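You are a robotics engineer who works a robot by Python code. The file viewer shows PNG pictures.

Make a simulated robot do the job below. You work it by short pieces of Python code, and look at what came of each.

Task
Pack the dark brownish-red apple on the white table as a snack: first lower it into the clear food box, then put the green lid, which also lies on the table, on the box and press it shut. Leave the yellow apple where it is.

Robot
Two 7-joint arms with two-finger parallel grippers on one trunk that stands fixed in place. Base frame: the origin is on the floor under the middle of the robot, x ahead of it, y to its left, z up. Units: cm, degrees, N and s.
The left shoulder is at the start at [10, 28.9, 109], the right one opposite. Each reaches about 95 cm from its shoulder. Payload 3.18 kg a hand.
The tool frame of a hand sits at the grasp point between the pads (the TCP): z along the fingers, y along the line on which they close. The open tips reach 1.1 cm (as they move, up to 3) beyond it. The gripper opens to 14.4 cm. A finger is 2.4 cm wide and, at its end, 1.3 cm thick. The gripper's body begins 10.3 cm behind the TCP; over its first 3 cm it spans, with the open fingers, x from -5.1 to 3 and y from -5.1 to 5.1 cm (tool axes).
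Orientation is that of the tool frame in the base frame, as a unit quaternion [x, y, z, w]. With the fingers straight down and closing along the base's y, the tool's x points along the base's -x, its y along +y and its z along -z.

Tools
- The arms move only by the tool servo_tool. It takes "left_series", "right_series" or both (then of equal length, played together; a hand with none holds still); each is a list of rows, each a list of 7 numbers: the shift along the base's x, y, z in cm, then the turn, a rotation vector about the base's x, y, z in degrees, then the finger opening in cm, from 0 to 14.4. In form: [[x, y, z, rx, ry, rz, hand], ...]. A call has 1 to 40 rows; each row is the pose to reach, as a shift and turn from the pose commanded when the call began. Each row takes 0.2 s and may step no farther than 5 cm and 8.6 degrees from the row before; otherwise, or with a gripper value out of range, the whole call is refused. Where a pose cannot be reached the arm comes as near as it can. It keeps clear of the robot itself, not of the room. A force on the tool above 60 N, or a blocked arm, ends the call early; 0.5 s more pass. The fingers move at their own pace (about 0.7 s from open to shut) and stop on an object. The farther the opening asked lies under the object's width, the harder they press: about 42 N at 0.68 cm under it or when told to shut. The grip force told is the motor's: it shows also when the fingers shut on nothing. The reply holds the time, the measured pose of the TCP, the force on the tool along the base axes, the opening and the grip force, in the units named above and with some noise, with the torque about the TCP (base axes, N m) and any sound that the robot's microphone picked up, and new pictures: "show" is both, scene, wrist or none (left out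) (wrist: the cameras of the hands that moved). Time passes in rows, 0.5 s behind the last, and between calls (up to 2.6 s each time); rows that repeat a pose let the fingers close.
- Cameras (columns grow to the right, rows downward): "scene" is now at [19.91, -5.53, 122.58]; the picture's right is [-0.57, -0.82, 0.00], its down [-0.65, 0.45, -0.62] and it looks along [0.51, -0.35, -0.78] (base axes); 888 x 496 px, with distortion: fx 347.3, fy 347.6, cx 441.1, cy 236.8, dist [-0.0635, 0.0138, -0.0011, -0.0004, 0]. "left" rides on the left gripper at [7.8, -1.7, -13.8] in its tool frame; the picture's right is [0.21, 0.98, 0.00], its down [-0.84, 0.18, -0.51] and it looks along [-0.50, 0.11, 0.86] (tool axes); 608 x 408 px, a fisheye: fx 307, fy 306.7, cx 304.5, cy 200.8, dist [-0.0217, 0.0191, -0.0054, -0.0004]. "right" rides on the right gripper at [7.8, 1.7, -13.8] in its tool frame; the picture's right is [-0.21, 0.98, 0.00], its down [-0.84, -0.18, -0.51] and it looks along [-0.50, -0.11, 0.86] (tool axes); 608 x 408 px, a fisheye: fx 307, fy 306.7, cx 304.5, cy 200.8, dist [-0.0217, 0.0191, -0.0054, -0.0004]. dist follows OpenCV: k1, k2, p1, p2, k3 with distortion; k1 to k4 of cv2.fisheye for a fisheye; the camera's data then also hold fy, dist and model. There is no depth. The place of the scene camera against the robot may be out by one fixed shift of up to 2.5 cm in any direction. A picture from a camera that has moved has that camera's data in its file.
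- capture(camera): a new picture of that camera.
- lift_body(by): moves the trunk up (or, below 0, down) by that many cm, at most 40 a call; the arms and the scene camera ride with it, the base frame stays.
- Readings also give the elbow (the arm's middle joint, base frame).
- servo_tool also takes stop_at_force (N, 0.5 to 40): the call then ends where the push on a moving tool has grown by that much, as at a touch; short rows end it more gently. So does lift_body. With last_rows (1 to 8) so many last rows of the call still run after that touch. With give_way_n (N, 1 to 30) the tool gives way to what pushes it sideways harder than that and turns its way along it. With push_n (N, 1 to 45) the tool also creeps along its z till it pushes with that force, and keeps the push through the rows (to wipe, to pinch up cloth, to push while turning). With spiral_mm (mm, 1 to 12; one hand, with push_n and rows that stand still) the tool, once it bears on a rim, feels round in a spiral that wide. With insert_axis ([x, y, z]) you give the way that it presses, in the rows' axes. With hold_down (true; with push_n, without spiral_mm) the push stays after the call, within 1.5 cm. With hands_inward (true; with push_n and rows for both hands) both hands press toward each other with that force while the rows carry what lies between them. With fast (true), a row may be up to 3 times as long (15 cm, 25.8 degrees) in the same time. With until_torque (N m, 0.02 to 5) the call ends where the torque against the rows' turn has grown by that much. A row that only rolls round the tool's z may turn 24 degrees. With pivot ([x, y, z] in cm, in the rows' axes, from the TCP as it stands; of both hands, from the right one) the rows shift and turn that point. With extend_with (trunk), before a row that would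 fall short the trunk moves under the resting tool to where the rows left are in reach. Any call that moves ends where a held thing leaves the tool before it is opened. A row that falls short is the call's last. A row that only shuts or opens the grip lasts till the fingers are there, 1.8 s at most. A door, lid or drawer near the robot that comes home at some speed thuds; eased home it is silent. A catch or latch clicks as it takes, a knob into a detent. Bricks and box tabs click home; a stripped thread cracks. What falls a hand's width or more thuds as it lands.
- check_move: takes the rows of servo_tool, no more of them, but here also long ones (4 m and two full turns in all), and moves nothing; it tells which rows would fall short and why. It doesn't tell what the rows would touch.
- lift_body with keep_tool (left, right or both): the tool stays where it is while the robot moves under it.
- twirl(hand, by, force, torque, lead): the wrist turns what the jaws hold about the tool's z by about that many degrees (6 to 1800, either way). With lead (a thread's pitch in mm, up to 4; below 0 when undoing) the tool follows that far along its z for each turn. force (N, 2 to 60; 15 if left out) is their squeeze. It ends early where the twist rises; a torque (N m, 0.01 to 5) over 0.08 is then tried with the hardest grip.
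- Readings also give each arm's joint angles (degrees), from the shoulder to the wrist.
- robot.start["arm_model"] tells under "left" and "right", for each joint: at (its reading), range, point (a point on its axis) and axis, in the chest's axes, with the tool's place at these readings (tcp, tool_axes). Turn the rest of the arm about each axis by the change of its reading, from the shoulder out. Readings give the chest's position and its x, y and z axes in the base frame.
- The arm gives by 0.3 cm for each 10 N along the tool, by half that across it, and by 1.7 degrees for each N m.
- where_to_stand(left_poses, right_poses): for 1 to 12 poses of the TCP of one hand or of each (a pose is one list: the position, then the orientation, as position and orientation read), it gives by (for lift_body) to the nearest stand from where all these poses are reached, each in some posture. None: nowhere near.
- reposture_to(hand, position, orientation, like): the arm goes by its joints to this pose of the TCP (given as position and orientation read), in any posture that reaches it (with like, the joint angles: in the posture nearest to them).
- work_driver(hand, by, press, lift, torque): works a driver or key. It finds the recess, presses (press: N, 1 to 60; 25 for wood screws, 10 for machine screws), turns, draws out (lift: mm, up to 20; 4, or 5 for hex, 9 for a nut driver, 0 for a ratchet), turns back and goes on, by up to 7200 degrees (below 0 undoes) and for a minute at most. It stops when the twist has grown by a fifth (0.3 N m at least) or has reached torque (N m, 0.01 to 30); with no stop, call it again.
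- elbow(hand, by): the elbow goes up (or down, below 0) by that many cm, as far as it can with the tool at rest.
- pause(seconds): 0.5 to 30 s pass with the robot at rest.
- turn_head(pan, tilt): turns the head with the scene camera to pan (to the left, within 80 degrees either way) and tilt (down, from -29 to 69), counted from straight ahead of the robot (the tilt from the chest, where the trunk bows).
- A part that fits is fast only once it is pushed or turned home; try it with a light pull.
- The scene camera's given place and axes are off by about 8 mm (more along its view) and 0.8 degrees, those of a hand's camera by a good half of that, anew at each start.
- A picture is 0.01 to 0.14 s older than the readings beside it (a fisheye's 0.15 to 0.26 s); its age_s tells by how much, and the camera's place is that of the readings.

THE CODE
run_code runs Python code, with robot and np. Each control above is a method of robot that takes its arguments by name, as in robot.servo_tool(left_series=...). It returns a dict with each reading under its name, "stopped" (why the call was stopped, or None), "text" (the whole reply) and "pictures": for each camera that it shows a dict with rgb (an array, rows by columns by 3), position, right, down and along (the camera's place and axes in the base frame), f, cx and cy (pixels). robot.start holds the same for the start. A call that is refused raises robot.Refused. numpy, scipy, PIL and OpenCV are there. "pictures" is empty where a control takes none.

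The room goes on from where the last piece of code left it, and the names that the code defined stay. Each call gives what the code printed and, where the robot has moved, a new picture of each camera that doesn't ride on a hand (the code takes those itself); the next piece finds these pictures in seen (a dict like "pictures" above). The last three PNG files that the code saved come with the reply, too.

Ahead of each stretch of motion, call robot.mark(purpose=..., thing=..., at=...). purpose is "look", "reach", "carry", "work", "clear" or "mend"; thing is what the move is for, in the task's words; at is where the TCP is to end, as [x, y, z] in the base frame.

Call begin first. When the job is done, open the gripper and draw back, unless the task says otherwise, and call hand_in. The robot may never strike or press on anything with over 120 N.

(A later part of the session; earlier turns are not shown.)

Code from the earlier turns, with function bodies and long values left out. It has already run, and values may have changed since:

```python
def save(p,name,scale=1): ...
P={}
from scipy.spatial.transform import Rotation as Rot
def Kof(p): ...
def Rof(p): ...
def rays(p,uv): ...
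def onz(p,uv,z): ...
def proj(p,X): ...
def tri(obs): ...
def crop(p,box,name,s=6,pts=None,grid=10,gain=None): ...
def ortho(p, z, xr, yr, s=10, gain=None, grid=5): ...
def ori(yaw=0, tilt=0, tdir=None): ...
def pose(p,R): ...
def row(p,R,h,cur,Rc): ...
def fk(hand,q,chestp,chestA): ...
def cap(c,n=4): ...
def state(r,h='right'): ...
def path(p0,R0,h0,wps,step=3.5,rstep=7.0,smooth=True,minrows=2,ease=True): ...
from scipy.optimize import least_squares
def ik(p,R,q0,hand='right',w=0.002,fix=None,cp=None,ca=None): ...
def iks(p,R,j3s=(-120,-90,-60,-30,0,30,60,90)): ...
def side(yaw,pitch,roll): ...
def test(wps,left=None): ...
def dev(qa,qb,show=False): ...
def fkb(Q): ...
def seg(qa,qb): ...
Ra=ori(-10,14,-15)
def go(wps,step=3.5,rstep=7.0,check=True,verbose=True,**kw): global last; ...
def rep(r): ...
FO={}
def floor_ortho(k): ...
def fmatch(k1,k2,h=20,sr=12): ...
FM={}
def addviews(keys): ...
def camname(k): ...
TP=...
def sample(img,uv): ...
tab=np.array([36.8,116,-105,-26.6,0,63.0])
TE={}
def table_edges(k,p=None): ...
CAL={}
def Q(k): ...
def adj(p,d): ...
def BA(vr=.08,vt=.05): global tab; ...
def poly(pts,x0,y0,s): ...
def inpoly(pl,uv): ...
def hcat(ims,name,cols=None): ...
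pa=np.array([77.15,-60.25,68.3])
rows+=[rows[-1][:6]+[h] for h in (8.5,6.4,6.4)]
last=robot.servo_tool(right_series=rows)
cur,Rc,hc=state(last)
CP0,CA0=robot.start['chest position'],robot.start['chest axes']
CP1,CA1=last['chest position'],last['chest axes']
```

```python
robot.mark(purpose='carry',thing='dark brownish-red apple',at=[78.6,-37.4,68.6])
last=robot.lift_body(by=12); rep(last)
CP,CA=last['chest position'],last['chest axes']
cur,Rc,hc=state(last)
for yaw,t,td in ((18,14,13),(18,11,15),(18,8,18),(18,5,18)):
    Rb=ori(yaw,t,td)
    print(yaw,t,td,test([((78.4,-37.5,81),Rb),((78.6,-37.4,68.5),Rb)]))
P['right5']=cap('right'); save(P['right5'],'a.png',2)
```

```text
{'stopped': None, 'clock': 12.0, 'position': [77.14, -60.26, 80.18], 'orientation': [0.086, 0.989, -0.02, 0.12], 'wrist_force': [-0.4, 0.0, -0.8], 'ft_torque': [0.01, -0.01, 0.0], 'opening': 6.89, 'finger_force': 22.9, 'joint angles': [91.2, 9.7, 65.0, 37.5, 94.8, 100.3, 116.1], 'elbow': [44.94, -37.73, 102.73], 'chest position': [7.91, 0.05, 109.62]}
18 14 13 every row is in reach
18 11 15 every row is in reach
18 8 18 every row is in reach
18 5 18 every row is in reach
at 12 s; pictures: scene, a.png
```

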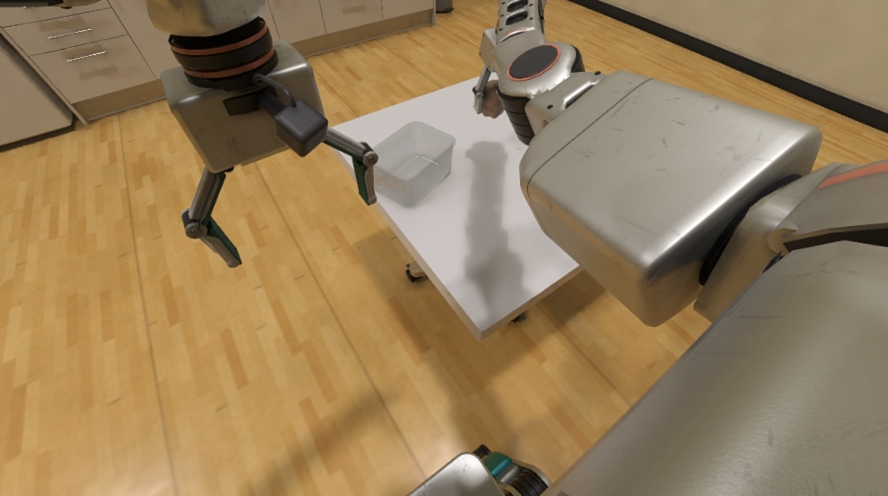

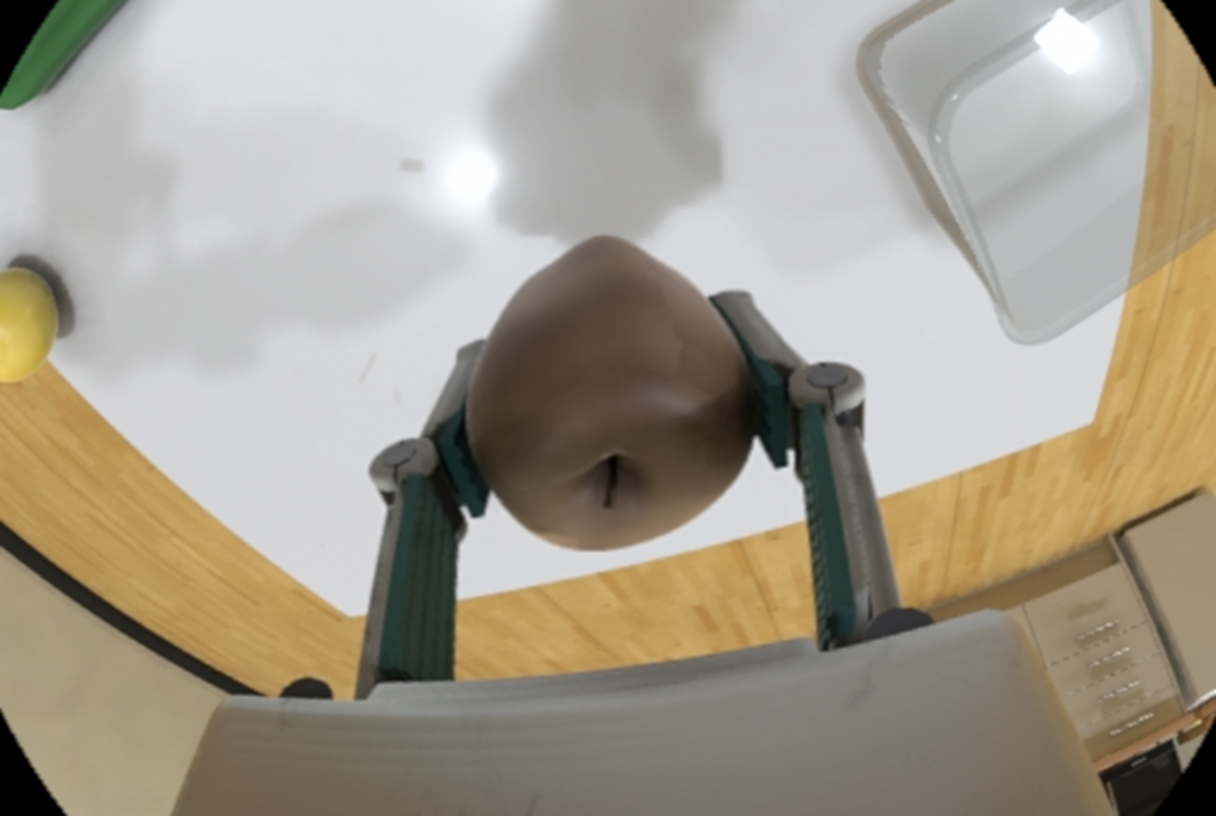

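```python
Rb=ori(18,14,13)
cur,Rc,hc=state(last)
rows=path(cur,Rc,6.4,[((77.6,-51,81.5),ori(1,14,-4),6.4),((78.4,-37.3,81),Rb,6.4)])
print(robot.check_move(right_series=rows)['text'])
last=robot.servo_tool(right_series=rows); rep(last)
for c in ('left','right','scene'): P[c+'6']=cap(c)
save(P['right6'],'a.png',2); ortho(Q('right6'),73.6,(66,92),(-51,-23),36,gain=(90,240)).save('b.png')
```

```text
every row is in reach
{'stopped': None, 'clock': 15.0, 'position': [78.39, -37.34, 81.14], 'orientation': [-0.154, 0.981, 0.008, 0.121], 'wrist_force': [0.1, 0.4, -2.2], 'ft_torque': [-0.03, -0.01, 0.02], 'opening': 6.89, 'finger_force': 23.2, 'joint angles': [76.4, -8.0, 34.5, 61.7, 106.1, 128.4, 91.3], 'elbow': [43.34, -25.45, 94.67], "right joints allow a turn about the tool's z of": [10.0, -290.0], 'chest position': [8.04, 0.02, 109.48]}
["right joints allow a turn about the tool's z of: [10.0, -290.0]"]
at 15 s; pictures: scene, a.png, b.png
```

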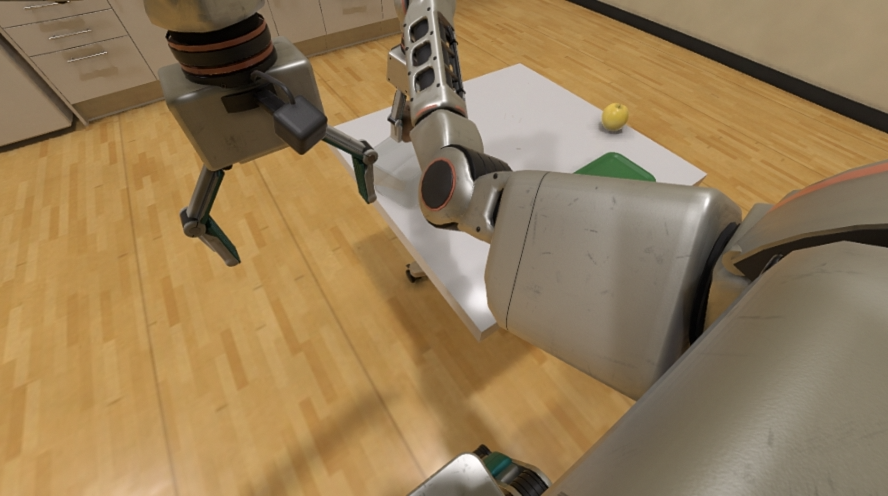

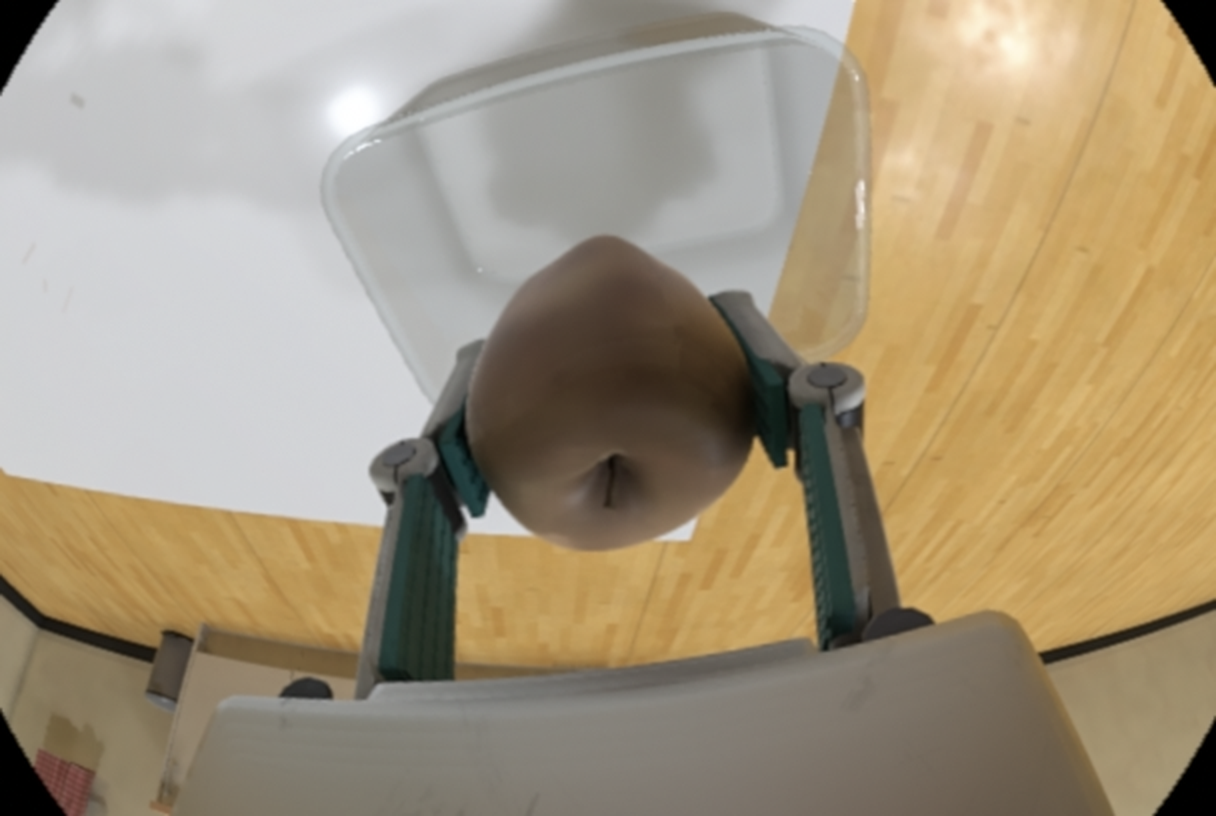

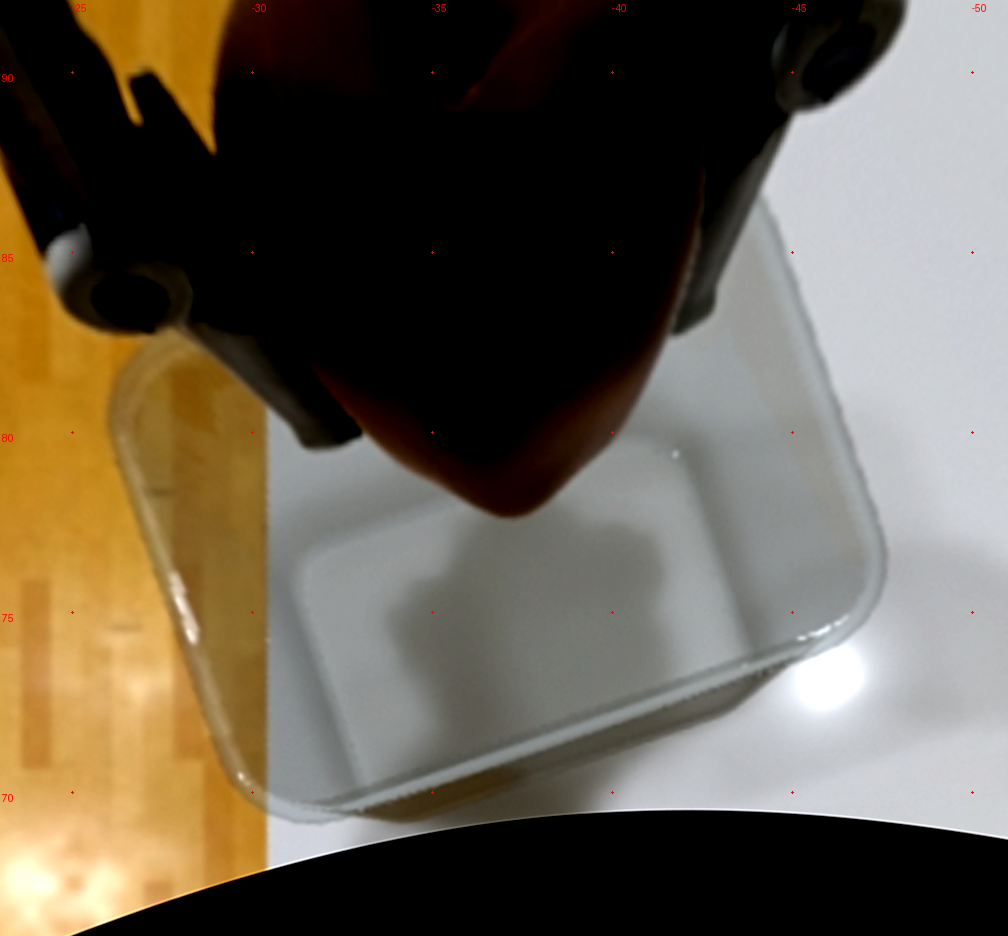

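```python
cmd=np.array([78.4,-37.3,81.0]); cur,Rc,hc=state(last)
rows=path(cur,Rc,6.4,[((78.5,-37.0,69.7),Rc,6.4)],step=3.0)
last=robot.servo_tool(right_series=rows); rep(last)
last=robot.servo_tool(right_series=[[0,0,-0.2*i,0,0,0,6.4] for i in range(1,9)],stop_at_force=2.5); rep(last)
for c in ('left','right'): P[c+'7']=cap(c)
save(P['right7'],'a.png',2); crop(P['left7'],(0,160,200,320),'b.png',5)
```

```text
{'stopped': None, 'clock': 17.2, 'position': [78.61, -36.93, 69.6], 'orientation': [-0.154, 0.981, 0.009, 0.121], 'wrist_force': [-0.8, -0.2, -2.4], 'ft_torque': [-0.02, -0.04, -0.01], 'opening': 6.89, 'finger_force': 23.2, 'joint angles': [66.5, -2.3, 24.2, 54.8, 130.1, 111.6, 108.1], 'elbow': [40.58, -28.43, 88.82], "right joints allow a turn about the tool's z of": [0.0, -290.0], 'chest position': [8.07, 0.01, 109.45]}
["right joints allow a turn about the tool's z of: [0.0, -290.0]"]
{'stopped': "stopped in row 8 (right hand): the force on the tool changed by as much as was asked; the commanded pose now lies on the row's line, as far along as the tool got", 'clock': 19.4, 'position': [78.49, -37.01, 68.6], 'orientation': [-0.154, 0.981, 0.008, 0.121], 'wrist_force': [0.7, 0.4, -1.8], 'ft_torque': [0.0, -0.03, -0.01], 'opening': 6.89, 'finger_force': 23.7, 'joint angles': [65.9, -1.5, 22.9, 53.5, 132.4, 109.7, 109.8], 'elbow': [40.44, -29.21, 88.91], "right joints allow a turn about the tool's z of": [0.0, -290.0], 'chest position': [8.03, 0.02, 109.46]}
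["right joints allow a turn about the tool's z of: [0.0, -290.0]", "stopped in row 8 (right hand): the force on the tool changed by as much as was asked; the commanded pose now lies on the row's line, as far along as the tool got"]
at 19 s; pictures: scene, a.png, b.png
```

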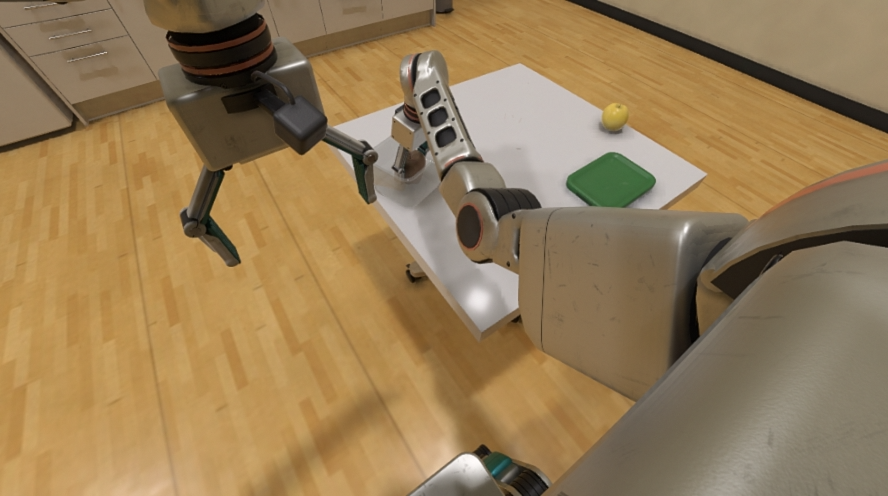

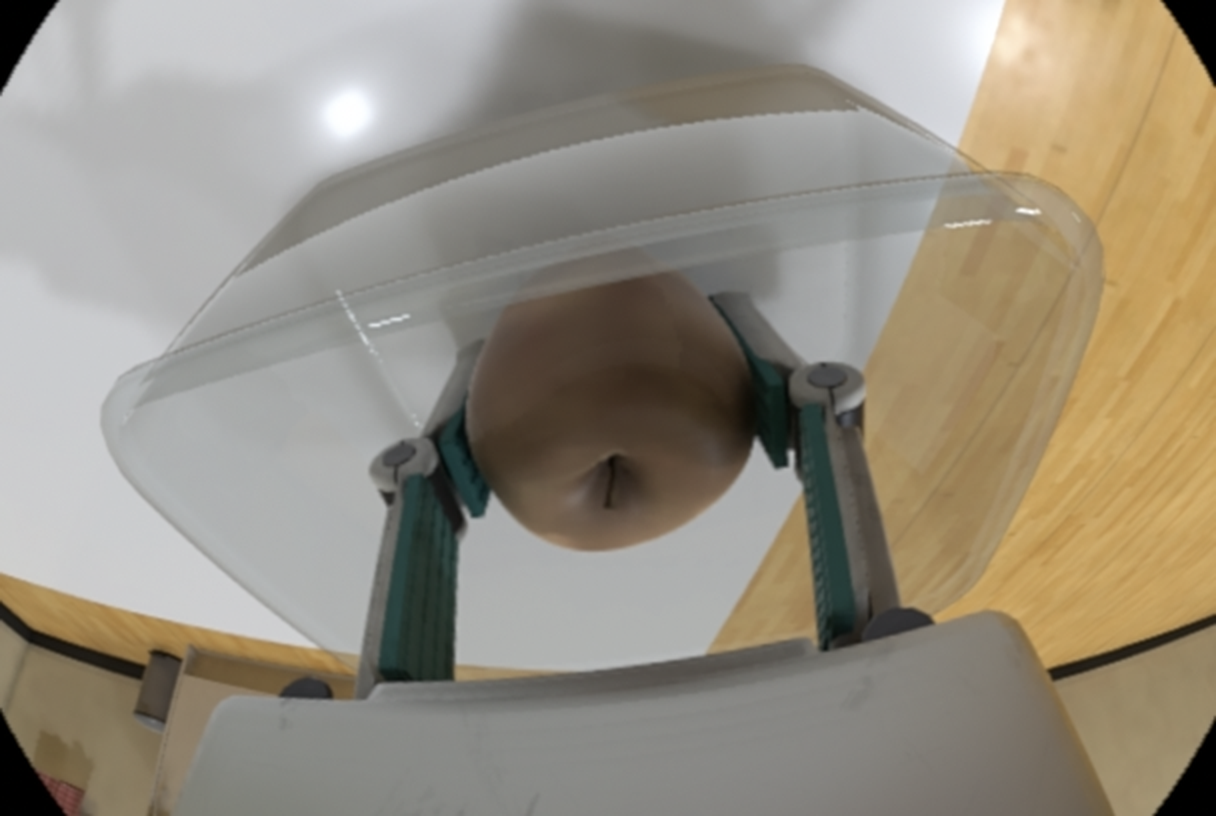

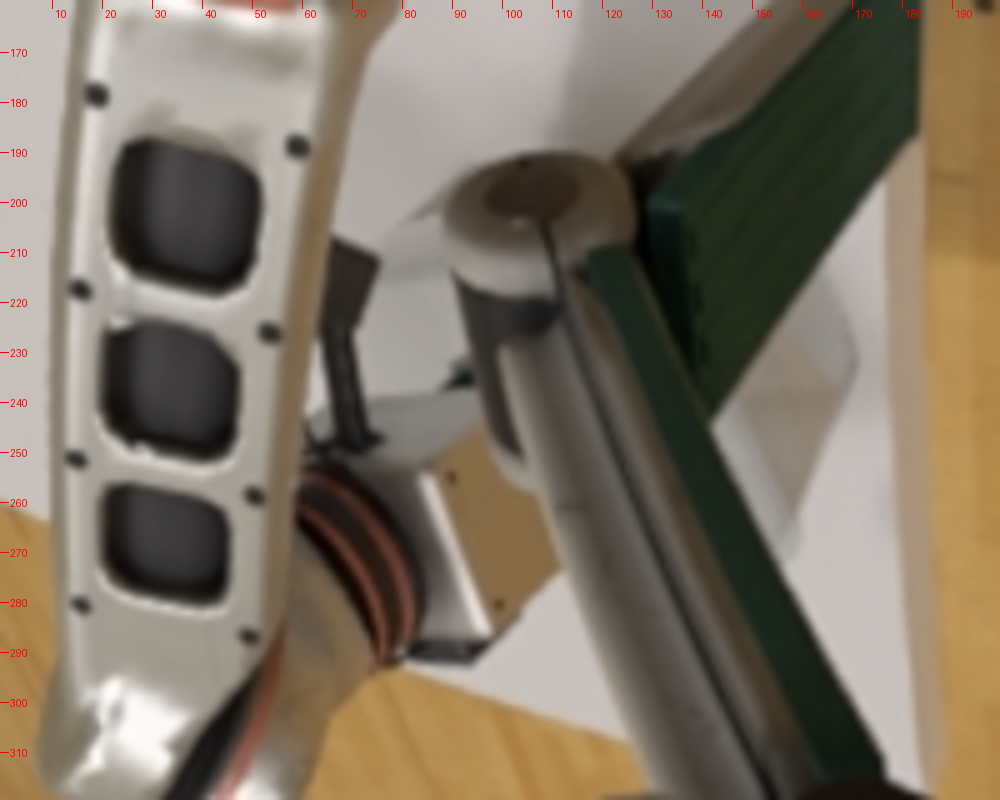

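```python
robot.mark(purpose='clear',thing='dark brownish-red apple',at=[78,-37.2,85])
cur,Rc,hc=state(last)
rows=[[0,0,0,0,0,0,7.4],[0,0,0,0,0,0,8.8]]+path(cur,Rc,8.8,[((78,-37.2,85),Rc,8.8)],step=3.5)
last=robot.servo_tool(right_series=rows); rep(last)
for c in ('left','right','scene'): P[c+'8']=cap(c)
save(P['right8'],'a.png',2); ortho(Q('right8'),73.6,(66,92),(-51,-23),36,gain=(90,240)).save('b.png')
```

```text
{'stopped': None, 'clock': 22.3, 'position': [77.95, -37.08, 85.0], 'orientation': [-0.154, 0.981, 0.008, 0.121], 'wrist_force': [-0.2, 1.3, -0.3], 'ft_torque': [-0.02, -0.03, 0.01], 'opening': 8.76, 'finger_force': 0.2, 'joint angles': [74.3, 3.1, 12.1, 63.7, 119.6, 143.4, 94.1], 'elbow': [42.97, -31.5, 93.47], "right joints allow a turn about the tool's z of": [80.0, -290.0], 'chest position': [8.04, 0.02, 109.44]}
["right joints allow a turn about the tool's z of: [80.0, -290.0]"]
at 22 s; pictures: scene, a.png, b.png
```

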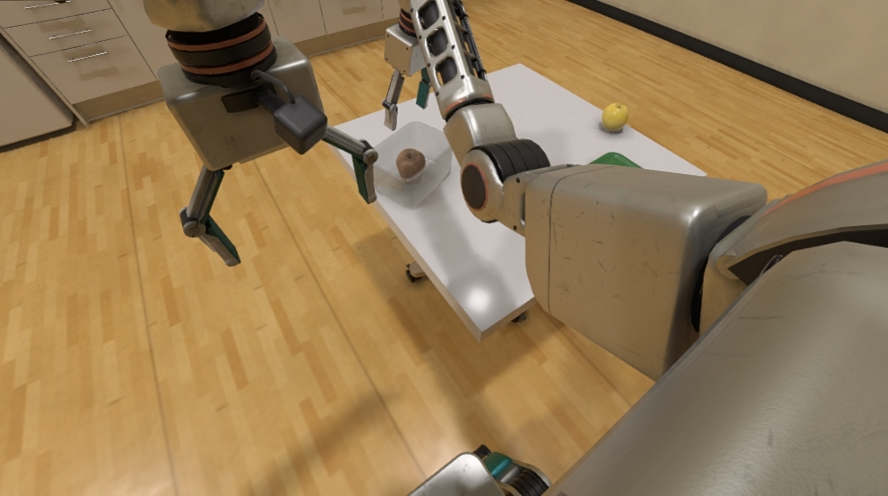

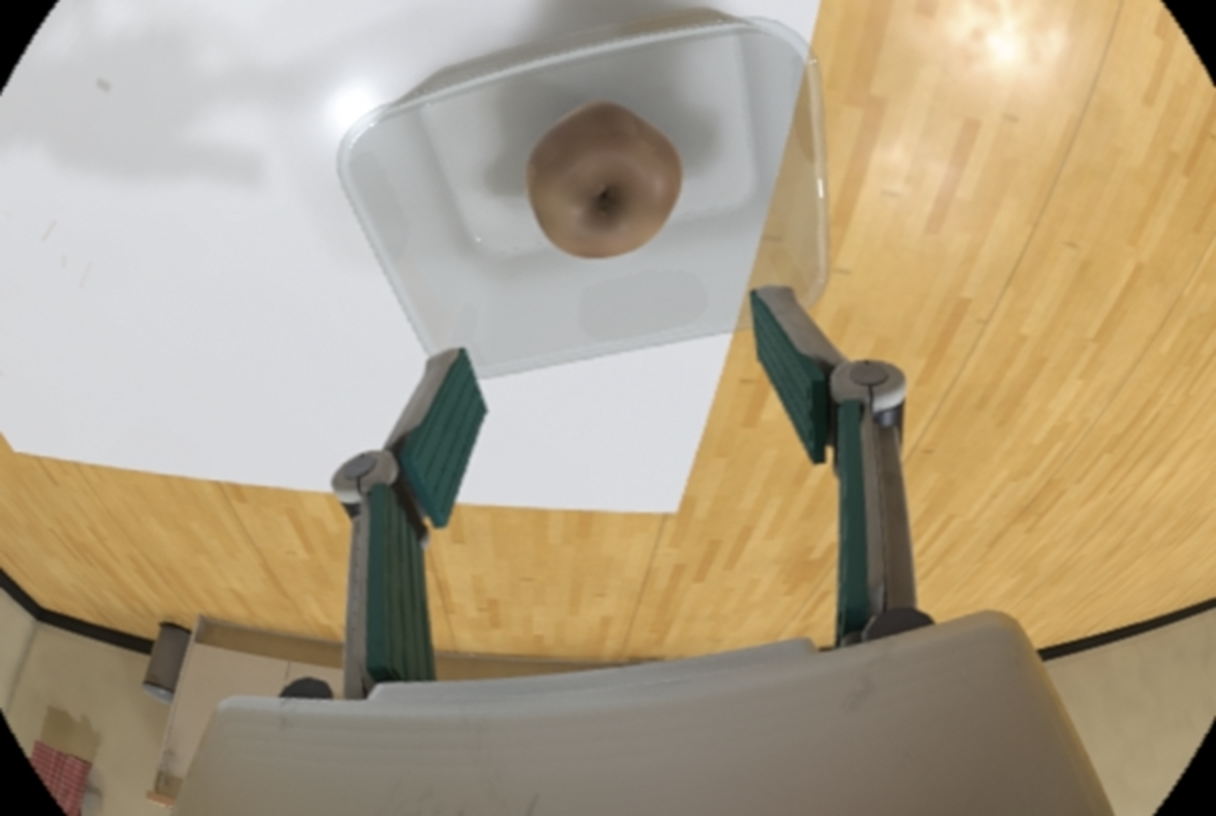

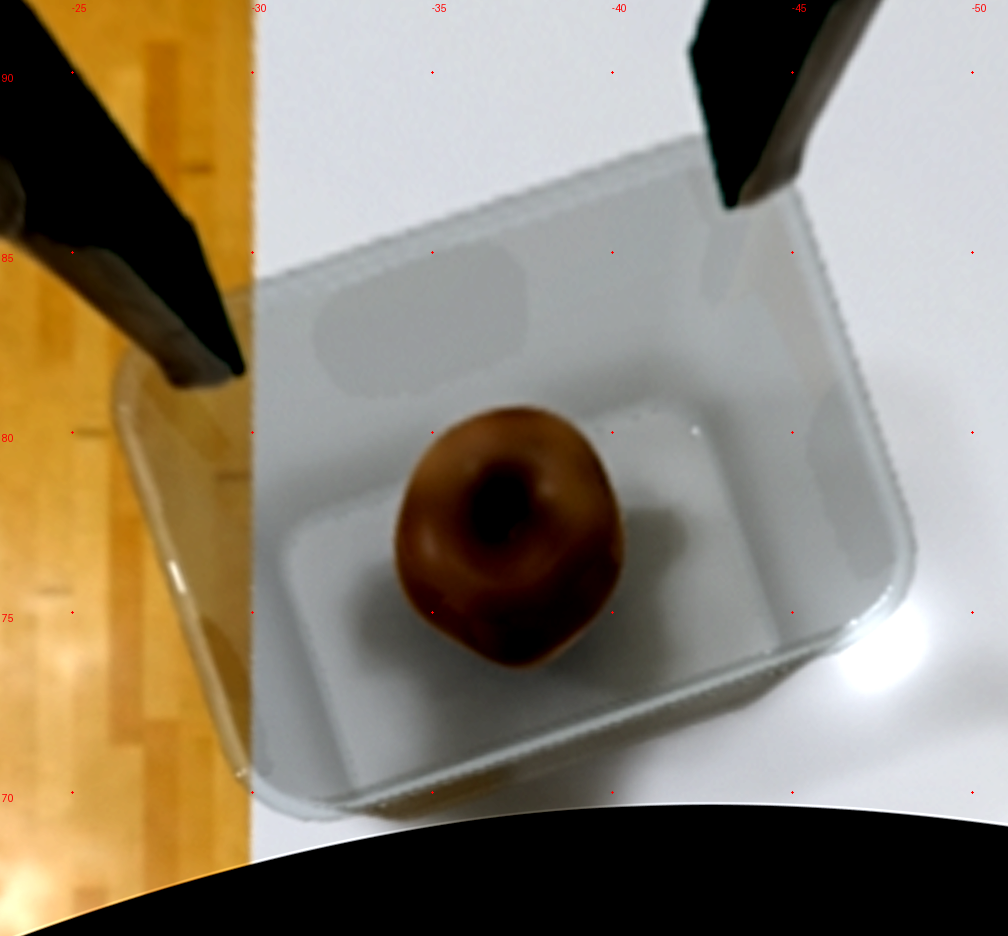

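```python
def blob(k,uv,r=7):
    g=P[k]['rgb'].astype(float).mean(2); u,v=np.round(uv).astype(int)
    for _ in range(3):
        w=g[v-r:v+r+1,u-r:u+r+1]; yy,xx=np.mgrid[-r:r+1,-r:r+1]; b=np.maximum(abs(xx),abs(yy))==r
        c=np.linalg.lstsq(np.c_[xx[b],yy[b],np.ones(b.sum())],w[b],rcond=None)[0]; d=c[0]*xx+c[1]*yy+c[2]-w; d=np.maximum(d-.35*d.max(),0)
        cu,cv=u+(d*xx).sum()/d.sum(),v+(d*yy).sum()/d.sum(); u,v=int(round(cu)),int(round(cv))
    return (cu,cv)
for k,uv,r in (('right4',(166,148),12),('right5',(205.5,82),9),('right6',(38.5,50),7),('right8',(51.5,42),7)):
    TP[0][k]=blob(k,uv,r)
print(TP[0])
addviews(['right4','right5','right6','right7','right8','scene7'])
for k in ['right4','right5','right6','right7','right8','scene7']: table_edges(k,Q(k))
BA(.25,.15)
hcat([ortho(Q(k),73.6,(66,92),(-51,-23),18,gain=(90,240)) for k in ('right5','right6','right7','right8')],'a.png',2)
```

```text
{'right0': (283.3, 239.5), 'right2': (327.1, 277.8), 'right3': (215.9, 105.5), 'left0': (24.3, 169.2), 'right4': (np.float64(165.6867063418456), np.float64(148.15977446228672)), 'right5': (np.float64(205.56513656824941), np.float64(82.30501375350985)), 'right6': (np.float64(38.22133166989589), np.float64(50.012593340747344)), 'right8': (np.float64(51.256488878595206), np.float64(42.107197739016286))}
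Traceback (most recent call last):
  File "code31", line 11, in <module>
    addviews(['right4','right5','right6','right7','right8','scene7'])
    ~~~~~~~~^^^^^^^^^^^^^^^^^^^^^^^^^^^^^^^^^^^^^^^^^^^^^^^^^^^^^^^^^
  File "code19", line 36, in addviews
    old=[o for o in FO if o!=k]; floor_ortho(k)
                                 ~~~~~~~~~~~^^^
  File "code19", line 7, in floor_ortho
    p=P[k]; c=(G-p['position'])@Rof(p); ang=np.degrees(np.arctan2(np.hypot(c[:,0],c[:,1]),c[:,2])).reshape(GX.shape)
      ~^^^
KeyError: 'scene7'
at 22 s; pictures: none, as the robot has not moved
```

```python
addviews(['scene8'])
for k in ['right4','right5','right6','right7','right8','scene8']: table_edges(k,Q(k))
BA(.25,.15)
hcat([ortho(Q(k),73.6,(66,92),(-51,-23),20,gain=(90,240)) for k in ('right5','right6','right7','right8')],'a.png',2)
```

```text
right [-0.02  0.04  0.1  -0.13 -0.01 -0.47 -0.09 -0.31  0.04  0.05  0.03] [0.13 0.18 0.15 0.23 0.17 0.23 0.22 0.78 0.48 0.13 0.05]
left [-0.4   0.09  0.09  0.06  0.02 -0.31 -0.32 -0.4  -0.1   0.26  0.  ] [0.23 0.23 0.21 0.24 0.21 0.35 0.32 1.13 0.87 0.22 0.06]
scene [ 0.15  0.11 -0.37 -0.4  -0.92 -0.62 -0.26 -1.58 -0.31 -0.1   0.1 ] [0.28 0.29 0.3  0.34 0.29 0.4  0.27 1.01 0.81 0.13 0.07]
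table [  36.65  112.11 -105.25  -26.39   -0.15   63.76] [0.21 0.25 0.32 0.25 0.17 0.21] [0.93, 0.49, 0.32, 0.65] 174.13184332147608
{'right0': [0.04, -0.03, -0.06, 0.11, 0.18, 0.03], 'right1': [-0.24, 0.04, -0.05, -0.0, 0.03, -0.06], 'right2': [0.21, 0.06, 0.12, -0.02, 0.14, -0.01], 'right3': [0.48, 0.03, 0.03, -0.14, -0.03, -0.14], 'left0': [0.0, 0.07, 0.12, -0.01, 0.05, 0.09], 'left1': [-0.17, -0.02, -0.06, 0.03, -0.05, -0.29], 'scene0': [0.02, 0.04, -0.07, -0.03, -0.04, 0.02], 'scene1': [0.07, 0.0, -0.07, 0.09, 0.04, -0.13], 'right4': [0.0, -0.04, 0.03, 0.03, -0.09, 0.03], 'right5': [-0.03, 0.06, -0.0, 0.02, -0.11, 0.04], 'right6': [-0.11, -0.25, 0.13, -0.24, 0.05, -0.2], 'right7': [-0.08, 0.0, -0.11, 0.02, 0.04, -0.02], 'right8': [-0.06, 0.09, -0.01, 0.08, -0.42, 0.42], 'scene8': [0.01, 0.04, -0.08, -0.08, -0.04, 0.07]}
at 22 s; pictures: a.png
```

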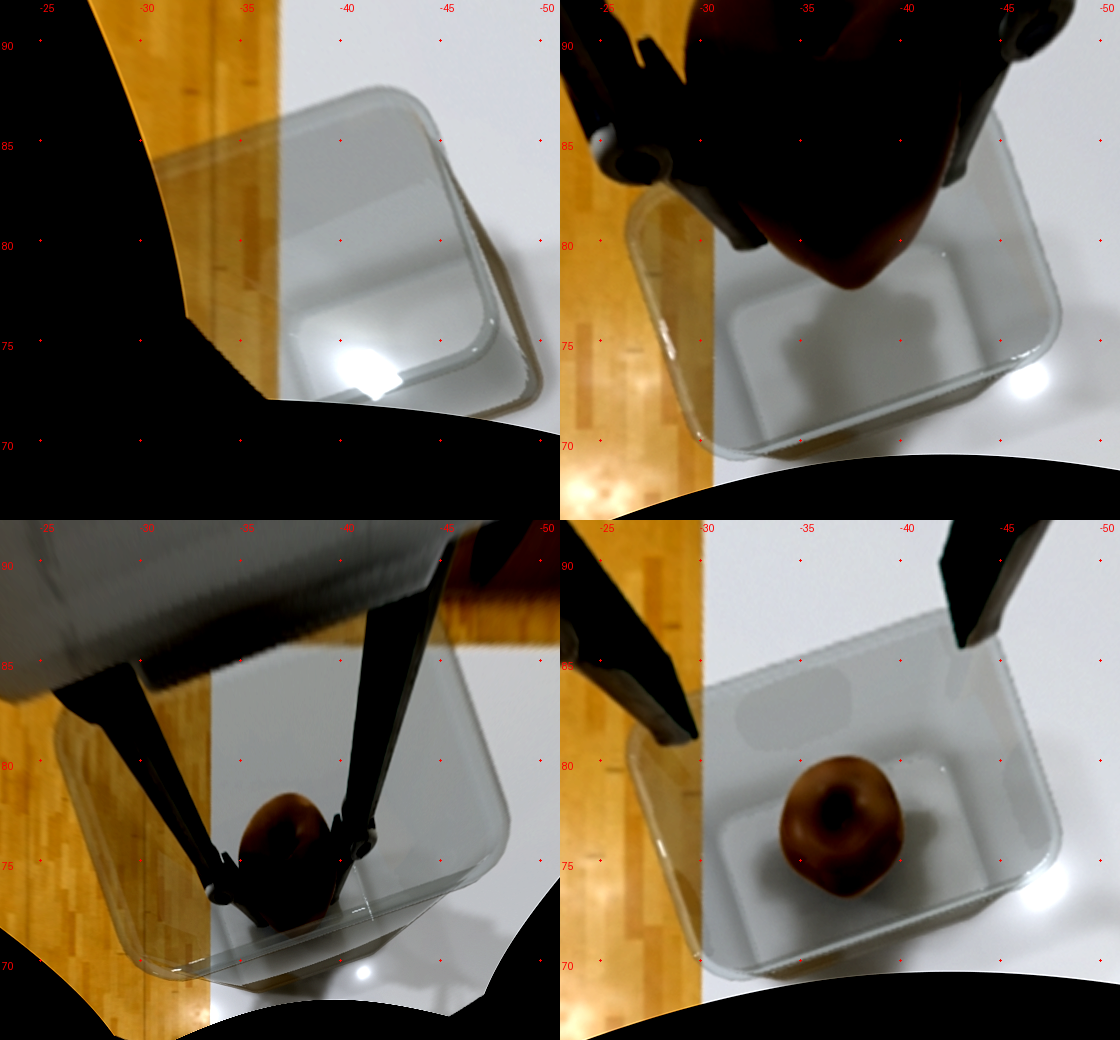

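```python
for c in ('left','right','scene'): P[c+'9']=cap(c,6)
print(P['right9']['position'],P['right8']['position'],P['right9']['age_s'])
print(blob('right9',(52,41),7),TP[0]['right8'])
print(robot.capture(camera='right')['text'])
```

```text
[ 66.98 -38.53  96.64] [ 66.98 -38.53  96.64] 0.251
(np.float64(51.24081305121309), np.float64(42.110250858395844)) (np.float64(51.256488878595206), np.float64(42.107197739016286))
taken
at 22 s; pictures: none, as the robot has not moved
```

```python
for i in range(8):
    P['tmp']=robot.capture(camera='right')['pictures']['right']; print(P['tmp']['age_s'],np.round(blob('tmp',(51,42),7),2),P['tmp']['position'])
def tcp_from_cam(p):
    Rt=np.array([[-0.21,0.98,0],[-0.84,-0.18,-0.51],[-0.50,-0.11,0.86]]).T
    u,s,vt=np.linalg.svd(Rt);Rt=u@vt
    R=Rof(p)@Rt.T; return p['position']-R@np.array([7.8,1.7,-13.8])
for k in range(9): print(k,tcp_from_cam(P['right%d'%k]).round(2))
print(fk('right',last['right_joint angles'],last['chest position'],last['chest axes'])[0],last['right_position'])
```

```text
0.251 [51.21 42.1 ] [ 66.98 -38.53  96.64]
0.251 [51.23 42.09] [ 66.98 -38.53  96.64]
0.251 [51.26 42.17] [ 66.98 -38.53  96.64]
0.251 [51.22 42.1 ] [ 66.98 -38.53  96.64]
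0.251 [51.19 42.08] [ 66.98 -38.53  96.64]
0.251 [51.27 42.14] [ 66.98 -38.53  96.64]
0.251 [51.3  42.06] [ 66.98 -38.53  96.64]
0.251 [51.25 42.13] [ 66.98 -38.53  96.64]
0 [ 38.91 -56.34 106.24]
1 [ 41.8  -56.26  86.95]
2 [ 52.91 -66.02  81.4 ]
3 [ 74.49 -59.52  80.3 ]
4 [ 77.19 -60.2   68.4 ]
5 [ 77.02 -60.19  80.14]
6 [ 78.24 -37.21  81.08]
7 [ 78.4  -36.82  68.63]
8 [ 77.89 -37.06  85.11]
[ 77.93342403 -37.08118715  85.07975445] [77.95, -37.08, 85.0]
at 22 s; pictures: none, as the robot has not moved
```

```python
crop(P['right4'],(480,60,608,300),'a.png',5,gain=(110,230))
crop(P['right7'],(40,130,230,260),'b.png',6,gain=(120,220))
crop(P['right7'],(390,20,570,170),'c.png',6,gain=(100,230))
```

```text
at 22 s; pictures: a.png, b.png, c.png
```

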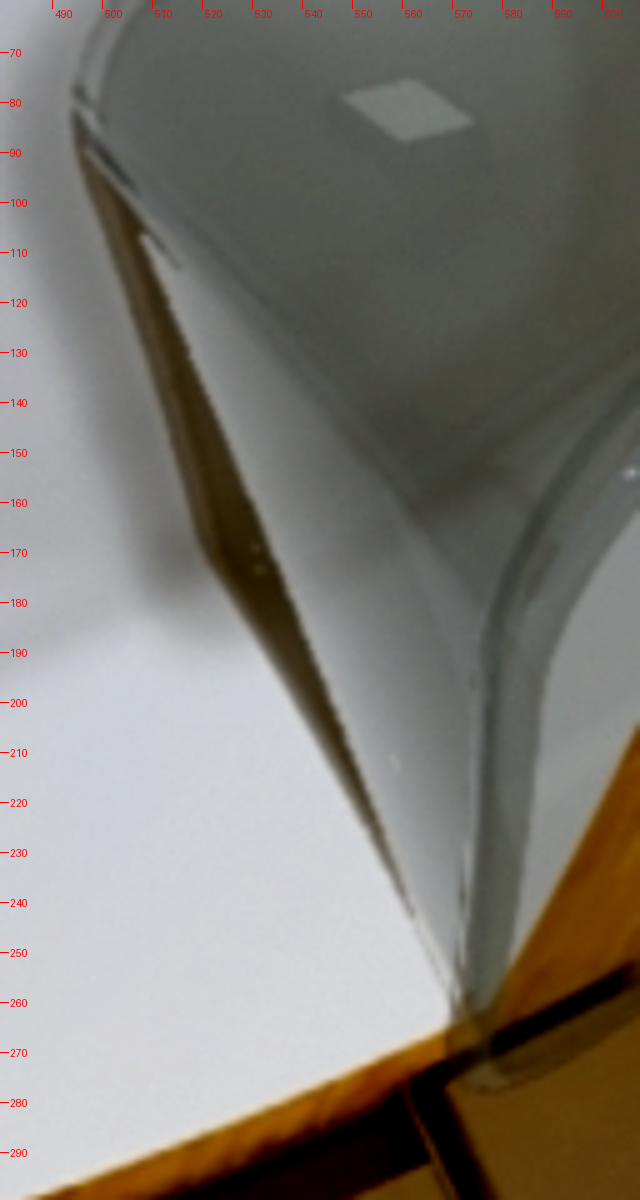

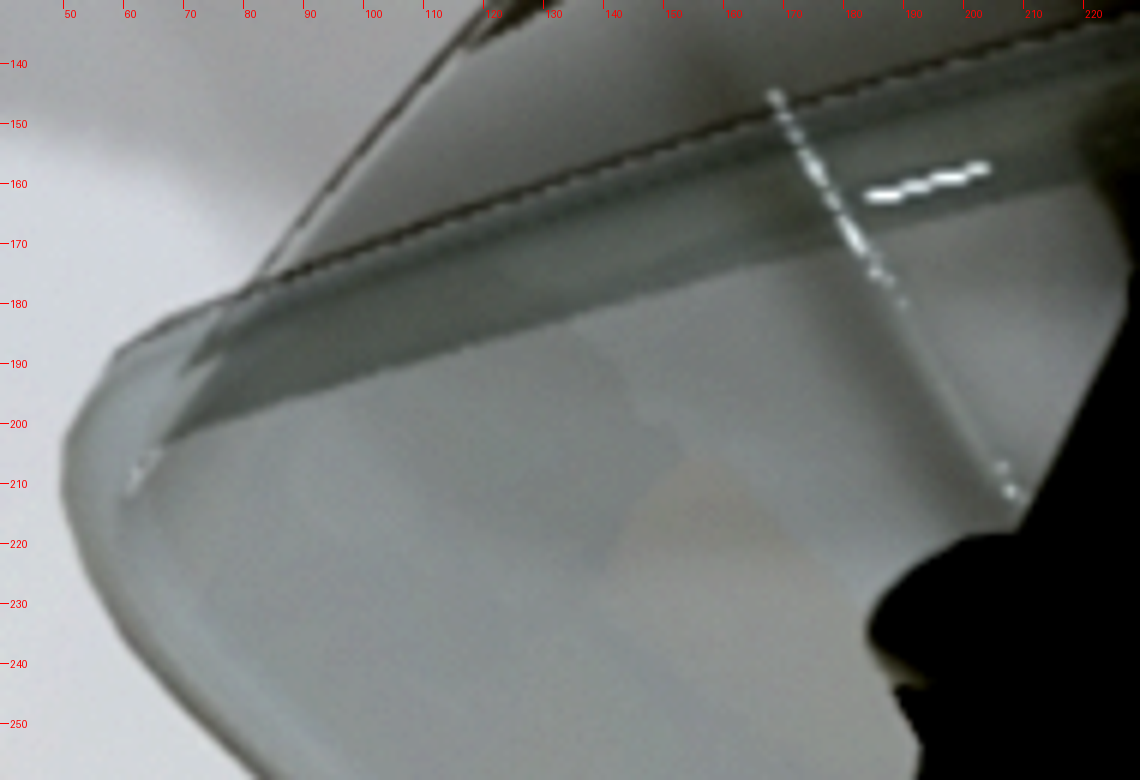

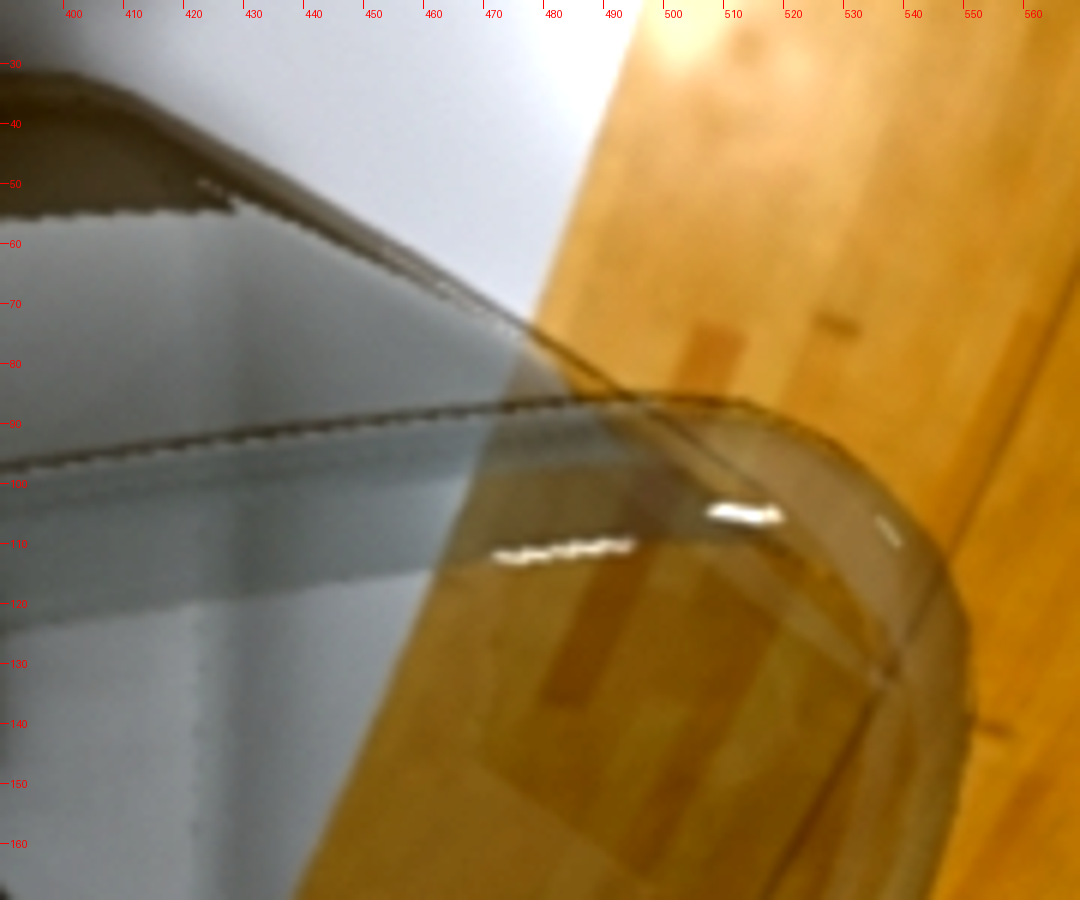

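```python
def rrect(a,b,r,step=0.7):
    pts=[];ns=[]
    for sx,sy,th0 in ((1,1,0),(-1,1,90),(-1,-1,180),(1,-1,270)):
        c=np.array([sx*(a-r),sy*(b-r)])
        for th in np.radians(th0+np.linspace(7.5,82.5,6)):
            n=np.array([np.cos(th),np.sin(th)]);pts.append(c+r*n);ns.append(n)
    for s in (1,-1):
        for y in np.linspace(-(b-r),b-r,int(2*(b-r)/step)+1): pts.append([s*a,y]);ns.append([s,0])
        for x in np.linspace(-(a-r),a-r,int(2*(a-r)/step)+1): pts.append([x,s*b]);ns.append([0,s])
    return np.array(pts,float),np.array(ns,float)
def sdf(xy,a,b,r):
    d=np.abs(xy)-[a-r,b-r]; dm=np.maximum(d,0); L_=np.linalg.norm(dm,axis=1)
    n=np.where(L_[:,None]>0,dm/np.maximum(L_,1e-9)[:,None],np.eye(2)[d.argmax(1)])*np.sign(xy)
    return L_+np.minimum(d.max(1),0)-r,n
def Rz(d): return Rot.from_euler('z',d,degrees=True).as_matrix()
# shape = (a,b,r,h,rho); pose = (c (top centre), R)
def silpts(p,c,R,shape):
    a,b,r,h,rho=shape; xy,n=rrect(a,b,r); o=(p['position']-c)@R
    out=[]
    for kind in (0,1): # 0 top edge, 1 bottom edge
        rr=rho if kind==0 else 0.0
        X=np.c_[xy-rr*n,np.full(len(xy),-rr if kind==0 else -h)]
        v=X-o; vn=(v[:,:2]*n).sum(1); vz=v[:,2]; Ln=np.hypot(vn,vz)
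        mn,mz=-vz/Ln,vn/Ln; s=np.sign(mn); mn,mz=mn*s,mz*s
        ok=(mz>=0) if kind==0 else (mz<0)
        M=np.c_[n*mn[:,None],mz]; X=X+rr*M; T=np.c_[-n[:,1],n[:,0],np.zeros(len(n))]
        out.append((X[ok]@R.T+c,M[ok]@R.T,T[ok]@R.T,np.full(ok.sum(),kind)))
    return [np.concatenate(z) for z in zip(*out)]
def silres(p,uv,kind,c,R,shape):
    a,b,r,h,rho=shape; o=(p['position']-c)@R; d=rays(p,uv)@R
    rr=np.where(kind==0,rho,0); z=np.where(kind==0,-rho,-h); t=(z-o[2])/d[:,2]; X=o+d*t[:,None]
    s,n=sdf(X[:,:2],a,b,r); dn=(d[:,:2]*n).sum(1)
    return ((s+rr)*np.abs(d[:,2])/np.hypot(dn,d[:,2])-rr)/t*p['f']
def find_edges(p,c,R,shape,mode,sr=4):
    X,M,T,kind=silpts(p,c,R,shape); uv=proj(p,X); tg=proj(p,X+.05*T)-uv; n=np.c_[-tg[:,1],tg[:,0]]; n/=np.linalg.norm(n,axis=1,keepdims=True)
    n*=np.sign(((proj(p,X+.05*M)-uv)*n).sum(1))[:,None]
    rgb=p['rgb'].astype(float); s=np.arange(-sr-2,sr+2.01,.25); out=[]
    for a,nn,kd in zip(uv,n,kind):
        if not(7<a[0]<rgb.shape[1]-7 and 7<a[1]<rgb.shape[0]-7): continue
        q=a+s[:,None,None]*nn+np.arange(-1.5,1.6,1)[None,:,None]*np.array([-nn[1],nn[0]])
        col=np.stack([sample(rgb[...,i],q).mean(1) for i in range(3)],1)
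        if mode=='box':
            if col.mean(1).min()<105 or col.mean(1).max()>235: continue
            I=col[:,0]; g=np.gradient(I)*4; thr=2.0
        else:
            gr=col[:,1]-(col[:,0]+col[:,2])/2
            if gr[0]<15 or abs(gr[-1])>7 or col[-1].min()<125: continue
            I=col[:,2]; g=np.gradient(I)*4; thr=15
        i=g[7:-7].argmax()+7
        if g[i]<thr or i in(7,len(s)-8): continue
        w=np.maximum(g[i-6:i+7]-.3*g[i],0); out.append((kd,*(a+nn*(s[i-6:i+7]@w/w.sum()))))
    return np.array(out).reshape(-1,3)
OBJ={'box':np.array([78.5,-37.1,73.9,18,7.0,9.75,2.4,.4,.1]),'lid':np.array([49,-78,65.2,0.8,7.4,10.2,2.7,1.2,.25])}
def unp(o): return o[:3],Rz(o[3]),o[4:]
OV={'box':['right0','right2','right3','right5','right6','right7','right8','left0','left1','scene0'],'lid':['right0','right1','right2','right3','right5','left0']}
OE={}
def upd(sr=4):
    for nm in OBJ:
        for k in OV[nm]:
            E=find_edges(Q(k),*unp(OBJ[nm]),nm,sr)
            if len(E): OE[(nm,k)]=E
TRUST={'right0','right4','right7','left0'}
def BA2():
    global tab
    keys=list(FO); cams=['right','left','scene']
    def unpack(x):
        return {c:x[6*i:6*i+6] for i,c in enumerate(cams)},x[18:24],{'box':x[24:33],'lid':x[33:42]},{k:x[42+6*i:48+6*i] for i,k in enumerate(keys)}
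    def f(x,parts=False):
        C,t,O,V=unpack(x); Q={k:adj(adj(P[k],C[camname(k)]),V[k]) for k in keys}; r1=[];r2=[];r3=[];r4=[]
        for (a,b),(ua,ub) in FM.items(): r1.append((proj(Q[b],onz(Q[a],ua,0))-ub).ravel()/0.6)
        for k,E in TE.items():
            X=onz(Q[k],E[:,1:],t[5]); dist=np.linalg.norm(X-Q[k]['position'],axis=1); c,s=np.cos(np.radians(t[4])),np.sin(np.radians(t[4]))
            Y=(X[:,:2]-[76,-66])@np.array([[c,-s],[s,c]])+[76,-66]; e=E[:,0].astype(int)
            r2.append((Y[np.arange(len(e)),e//2]-t[e])/dist*307*np.sqrt((Q[k]['position'][2]-t[5])/dist)/0.5)
        for tp in TP:
            X=np.mean([onz(Q[k],u,t[5])[0] for k,u in tp.items() if k.startswith('right')],0)
            for k,u in tp.items(): r3.append((proj(Q[k],X)[0]-u)/0.3)
        for (nm,k),E in OE.items(): r4.append(silres(Q[k],E[:,1:],E[:,0],*unp(O[nm]))/0.7)
        pr=[C['right']/np.r_[[.35]*3,[.3]*3],C['left']/np.r_[[.35]*3,[.3]*3],C['scene']/np.r_[[.6]*3,[1.3]*3]]+[V[k]/(np.r_[[.08]*3,[.07]*3] if k in TRUST else np.r_[[.4]*3,[.35]*3]) for k in keys]
        pr+=[(O['box'][7:]-[.4,.1])/[.15,.07],(O['lid'][7:]-[1.2,.25])/[.5,.15]]
        R_=[np.concatenate(z) for z in (r1,r2,r3,r4,pr)]
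        return R_ if parts else np.concatenate(R_)
    x0=np.concatenate([CAL[c][:6] for c in cams]+[tab,OBJ['box'],OBJ['lid']]+[CAL.get(k,np.zeros(6)) for k in keys])
    s=least_squares(f,x0,loss='cauchy',f_scale=1.5,max_nfev=8)
    C,tab,O,V=unpack(s.x); CAL.update(C);CAL.update(V);OBJ.update(O)
    sd=np.sqrt(np.diag(np.linalg.inv(s.jac.T@s.jac)))
    for i,c in enumerate(cams): print(c,C[c].round(2),sd[6*i:6*i+6].round(2))
    print('table',tab.round(2),sd[18:24].round(2),[round(float(np.median(abs(z))),2) for z in f(s.x,True)],s.cost)
    print('box',O['box'].round(2),sd[24:33].round(2));print('lid',O['lid'].round(2),sd[33:42].round(2))
    print({k:V[k].round(2).tolist() for k in keys})
import time;t0=time.time()
upd(5);BA2();print(time.time()-t0)
```

```text
right [-0.03  0.04  0.14 -0.07 -0.07 -0.42] [0.08 0.13 0.16 0.2  0.16 0.2 ]
left [-0.43  0.13  0.1   0.08  0.06 -0.27] [0.09 0.16 0.26 0.19 0.19 0.27]
scene [ 0.12  0.2  -0.39 -0.35 -0.92 -0.68] [0.22 0.25 0.27 0.3  0.27 0.32]
table [  36.65  112.1  -105.21  -26.38   -0.19   63.69] [0.21 0.23 0.24 0.22 0.19 0.17] [0.15, 0.19, 0.63, 0.56, 0.23] 597.213342913749
box [ 78.37 -37.09  73.91  18.02   7.02   9.72   2.41   0.51   0.07] [0.18 0.21 0.17 0.22 0.03 0.03 0.06 0.06 0.07]
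lid [ 49.16 -78.13  65.29   0.79   7.6   10.27   2.73   1.25   0.15] [0.23 0.2  0.26 0.24 0.04 0.06 0.1  0.24 0.19]
{'right0': [0.05, -0.03, -0.03, 0.14, 0.14, 0.03], 'right1': [-0.25, 0.07, -0.02, 0.02, 0.03, -0.05], 'right2': [0.21, 0.08, 0.14, 0.02, 0.14, 0.01], 'right3': [0.48, 0.02, 0.04, -0.15, -0.03, -0.14], 'left0': [-0.0, 0.08, 0.12, -0.01, 0.06, 0.08], 'left1': [-0.19, 0.01, -0.06, 0.04, -0.03, -0.25], 'scene0': [0.01, 0.07, -0.09, -0.02, -0.04, 0.01], 'scene1': [0.06, 0.03, -0.07, 0.1, 0.05, -0.13], 'right4': [0.01, -0.04, 0.03, 0.01, -0.09, 0.02], 'right5': [-0.02, 0.05, 0.0, 0.0, -0.1, 0.05], 'right6': [-0.11, -0.26, 0.12, -0.25, 0.04, -0.22], 'right7': [-0.11, -0.01, -0.14, 0.02, 0.01, 0.02], 'right8': [-0.06, 0.08, -0.03, 0.08, -0.41, 0.41], 'scene8': [0.01, 0.07, -0.09, -0.05, -0.05, 0.02]}
4.204574108123779
at 22 s; pictures: none, as the robot has not moved
```

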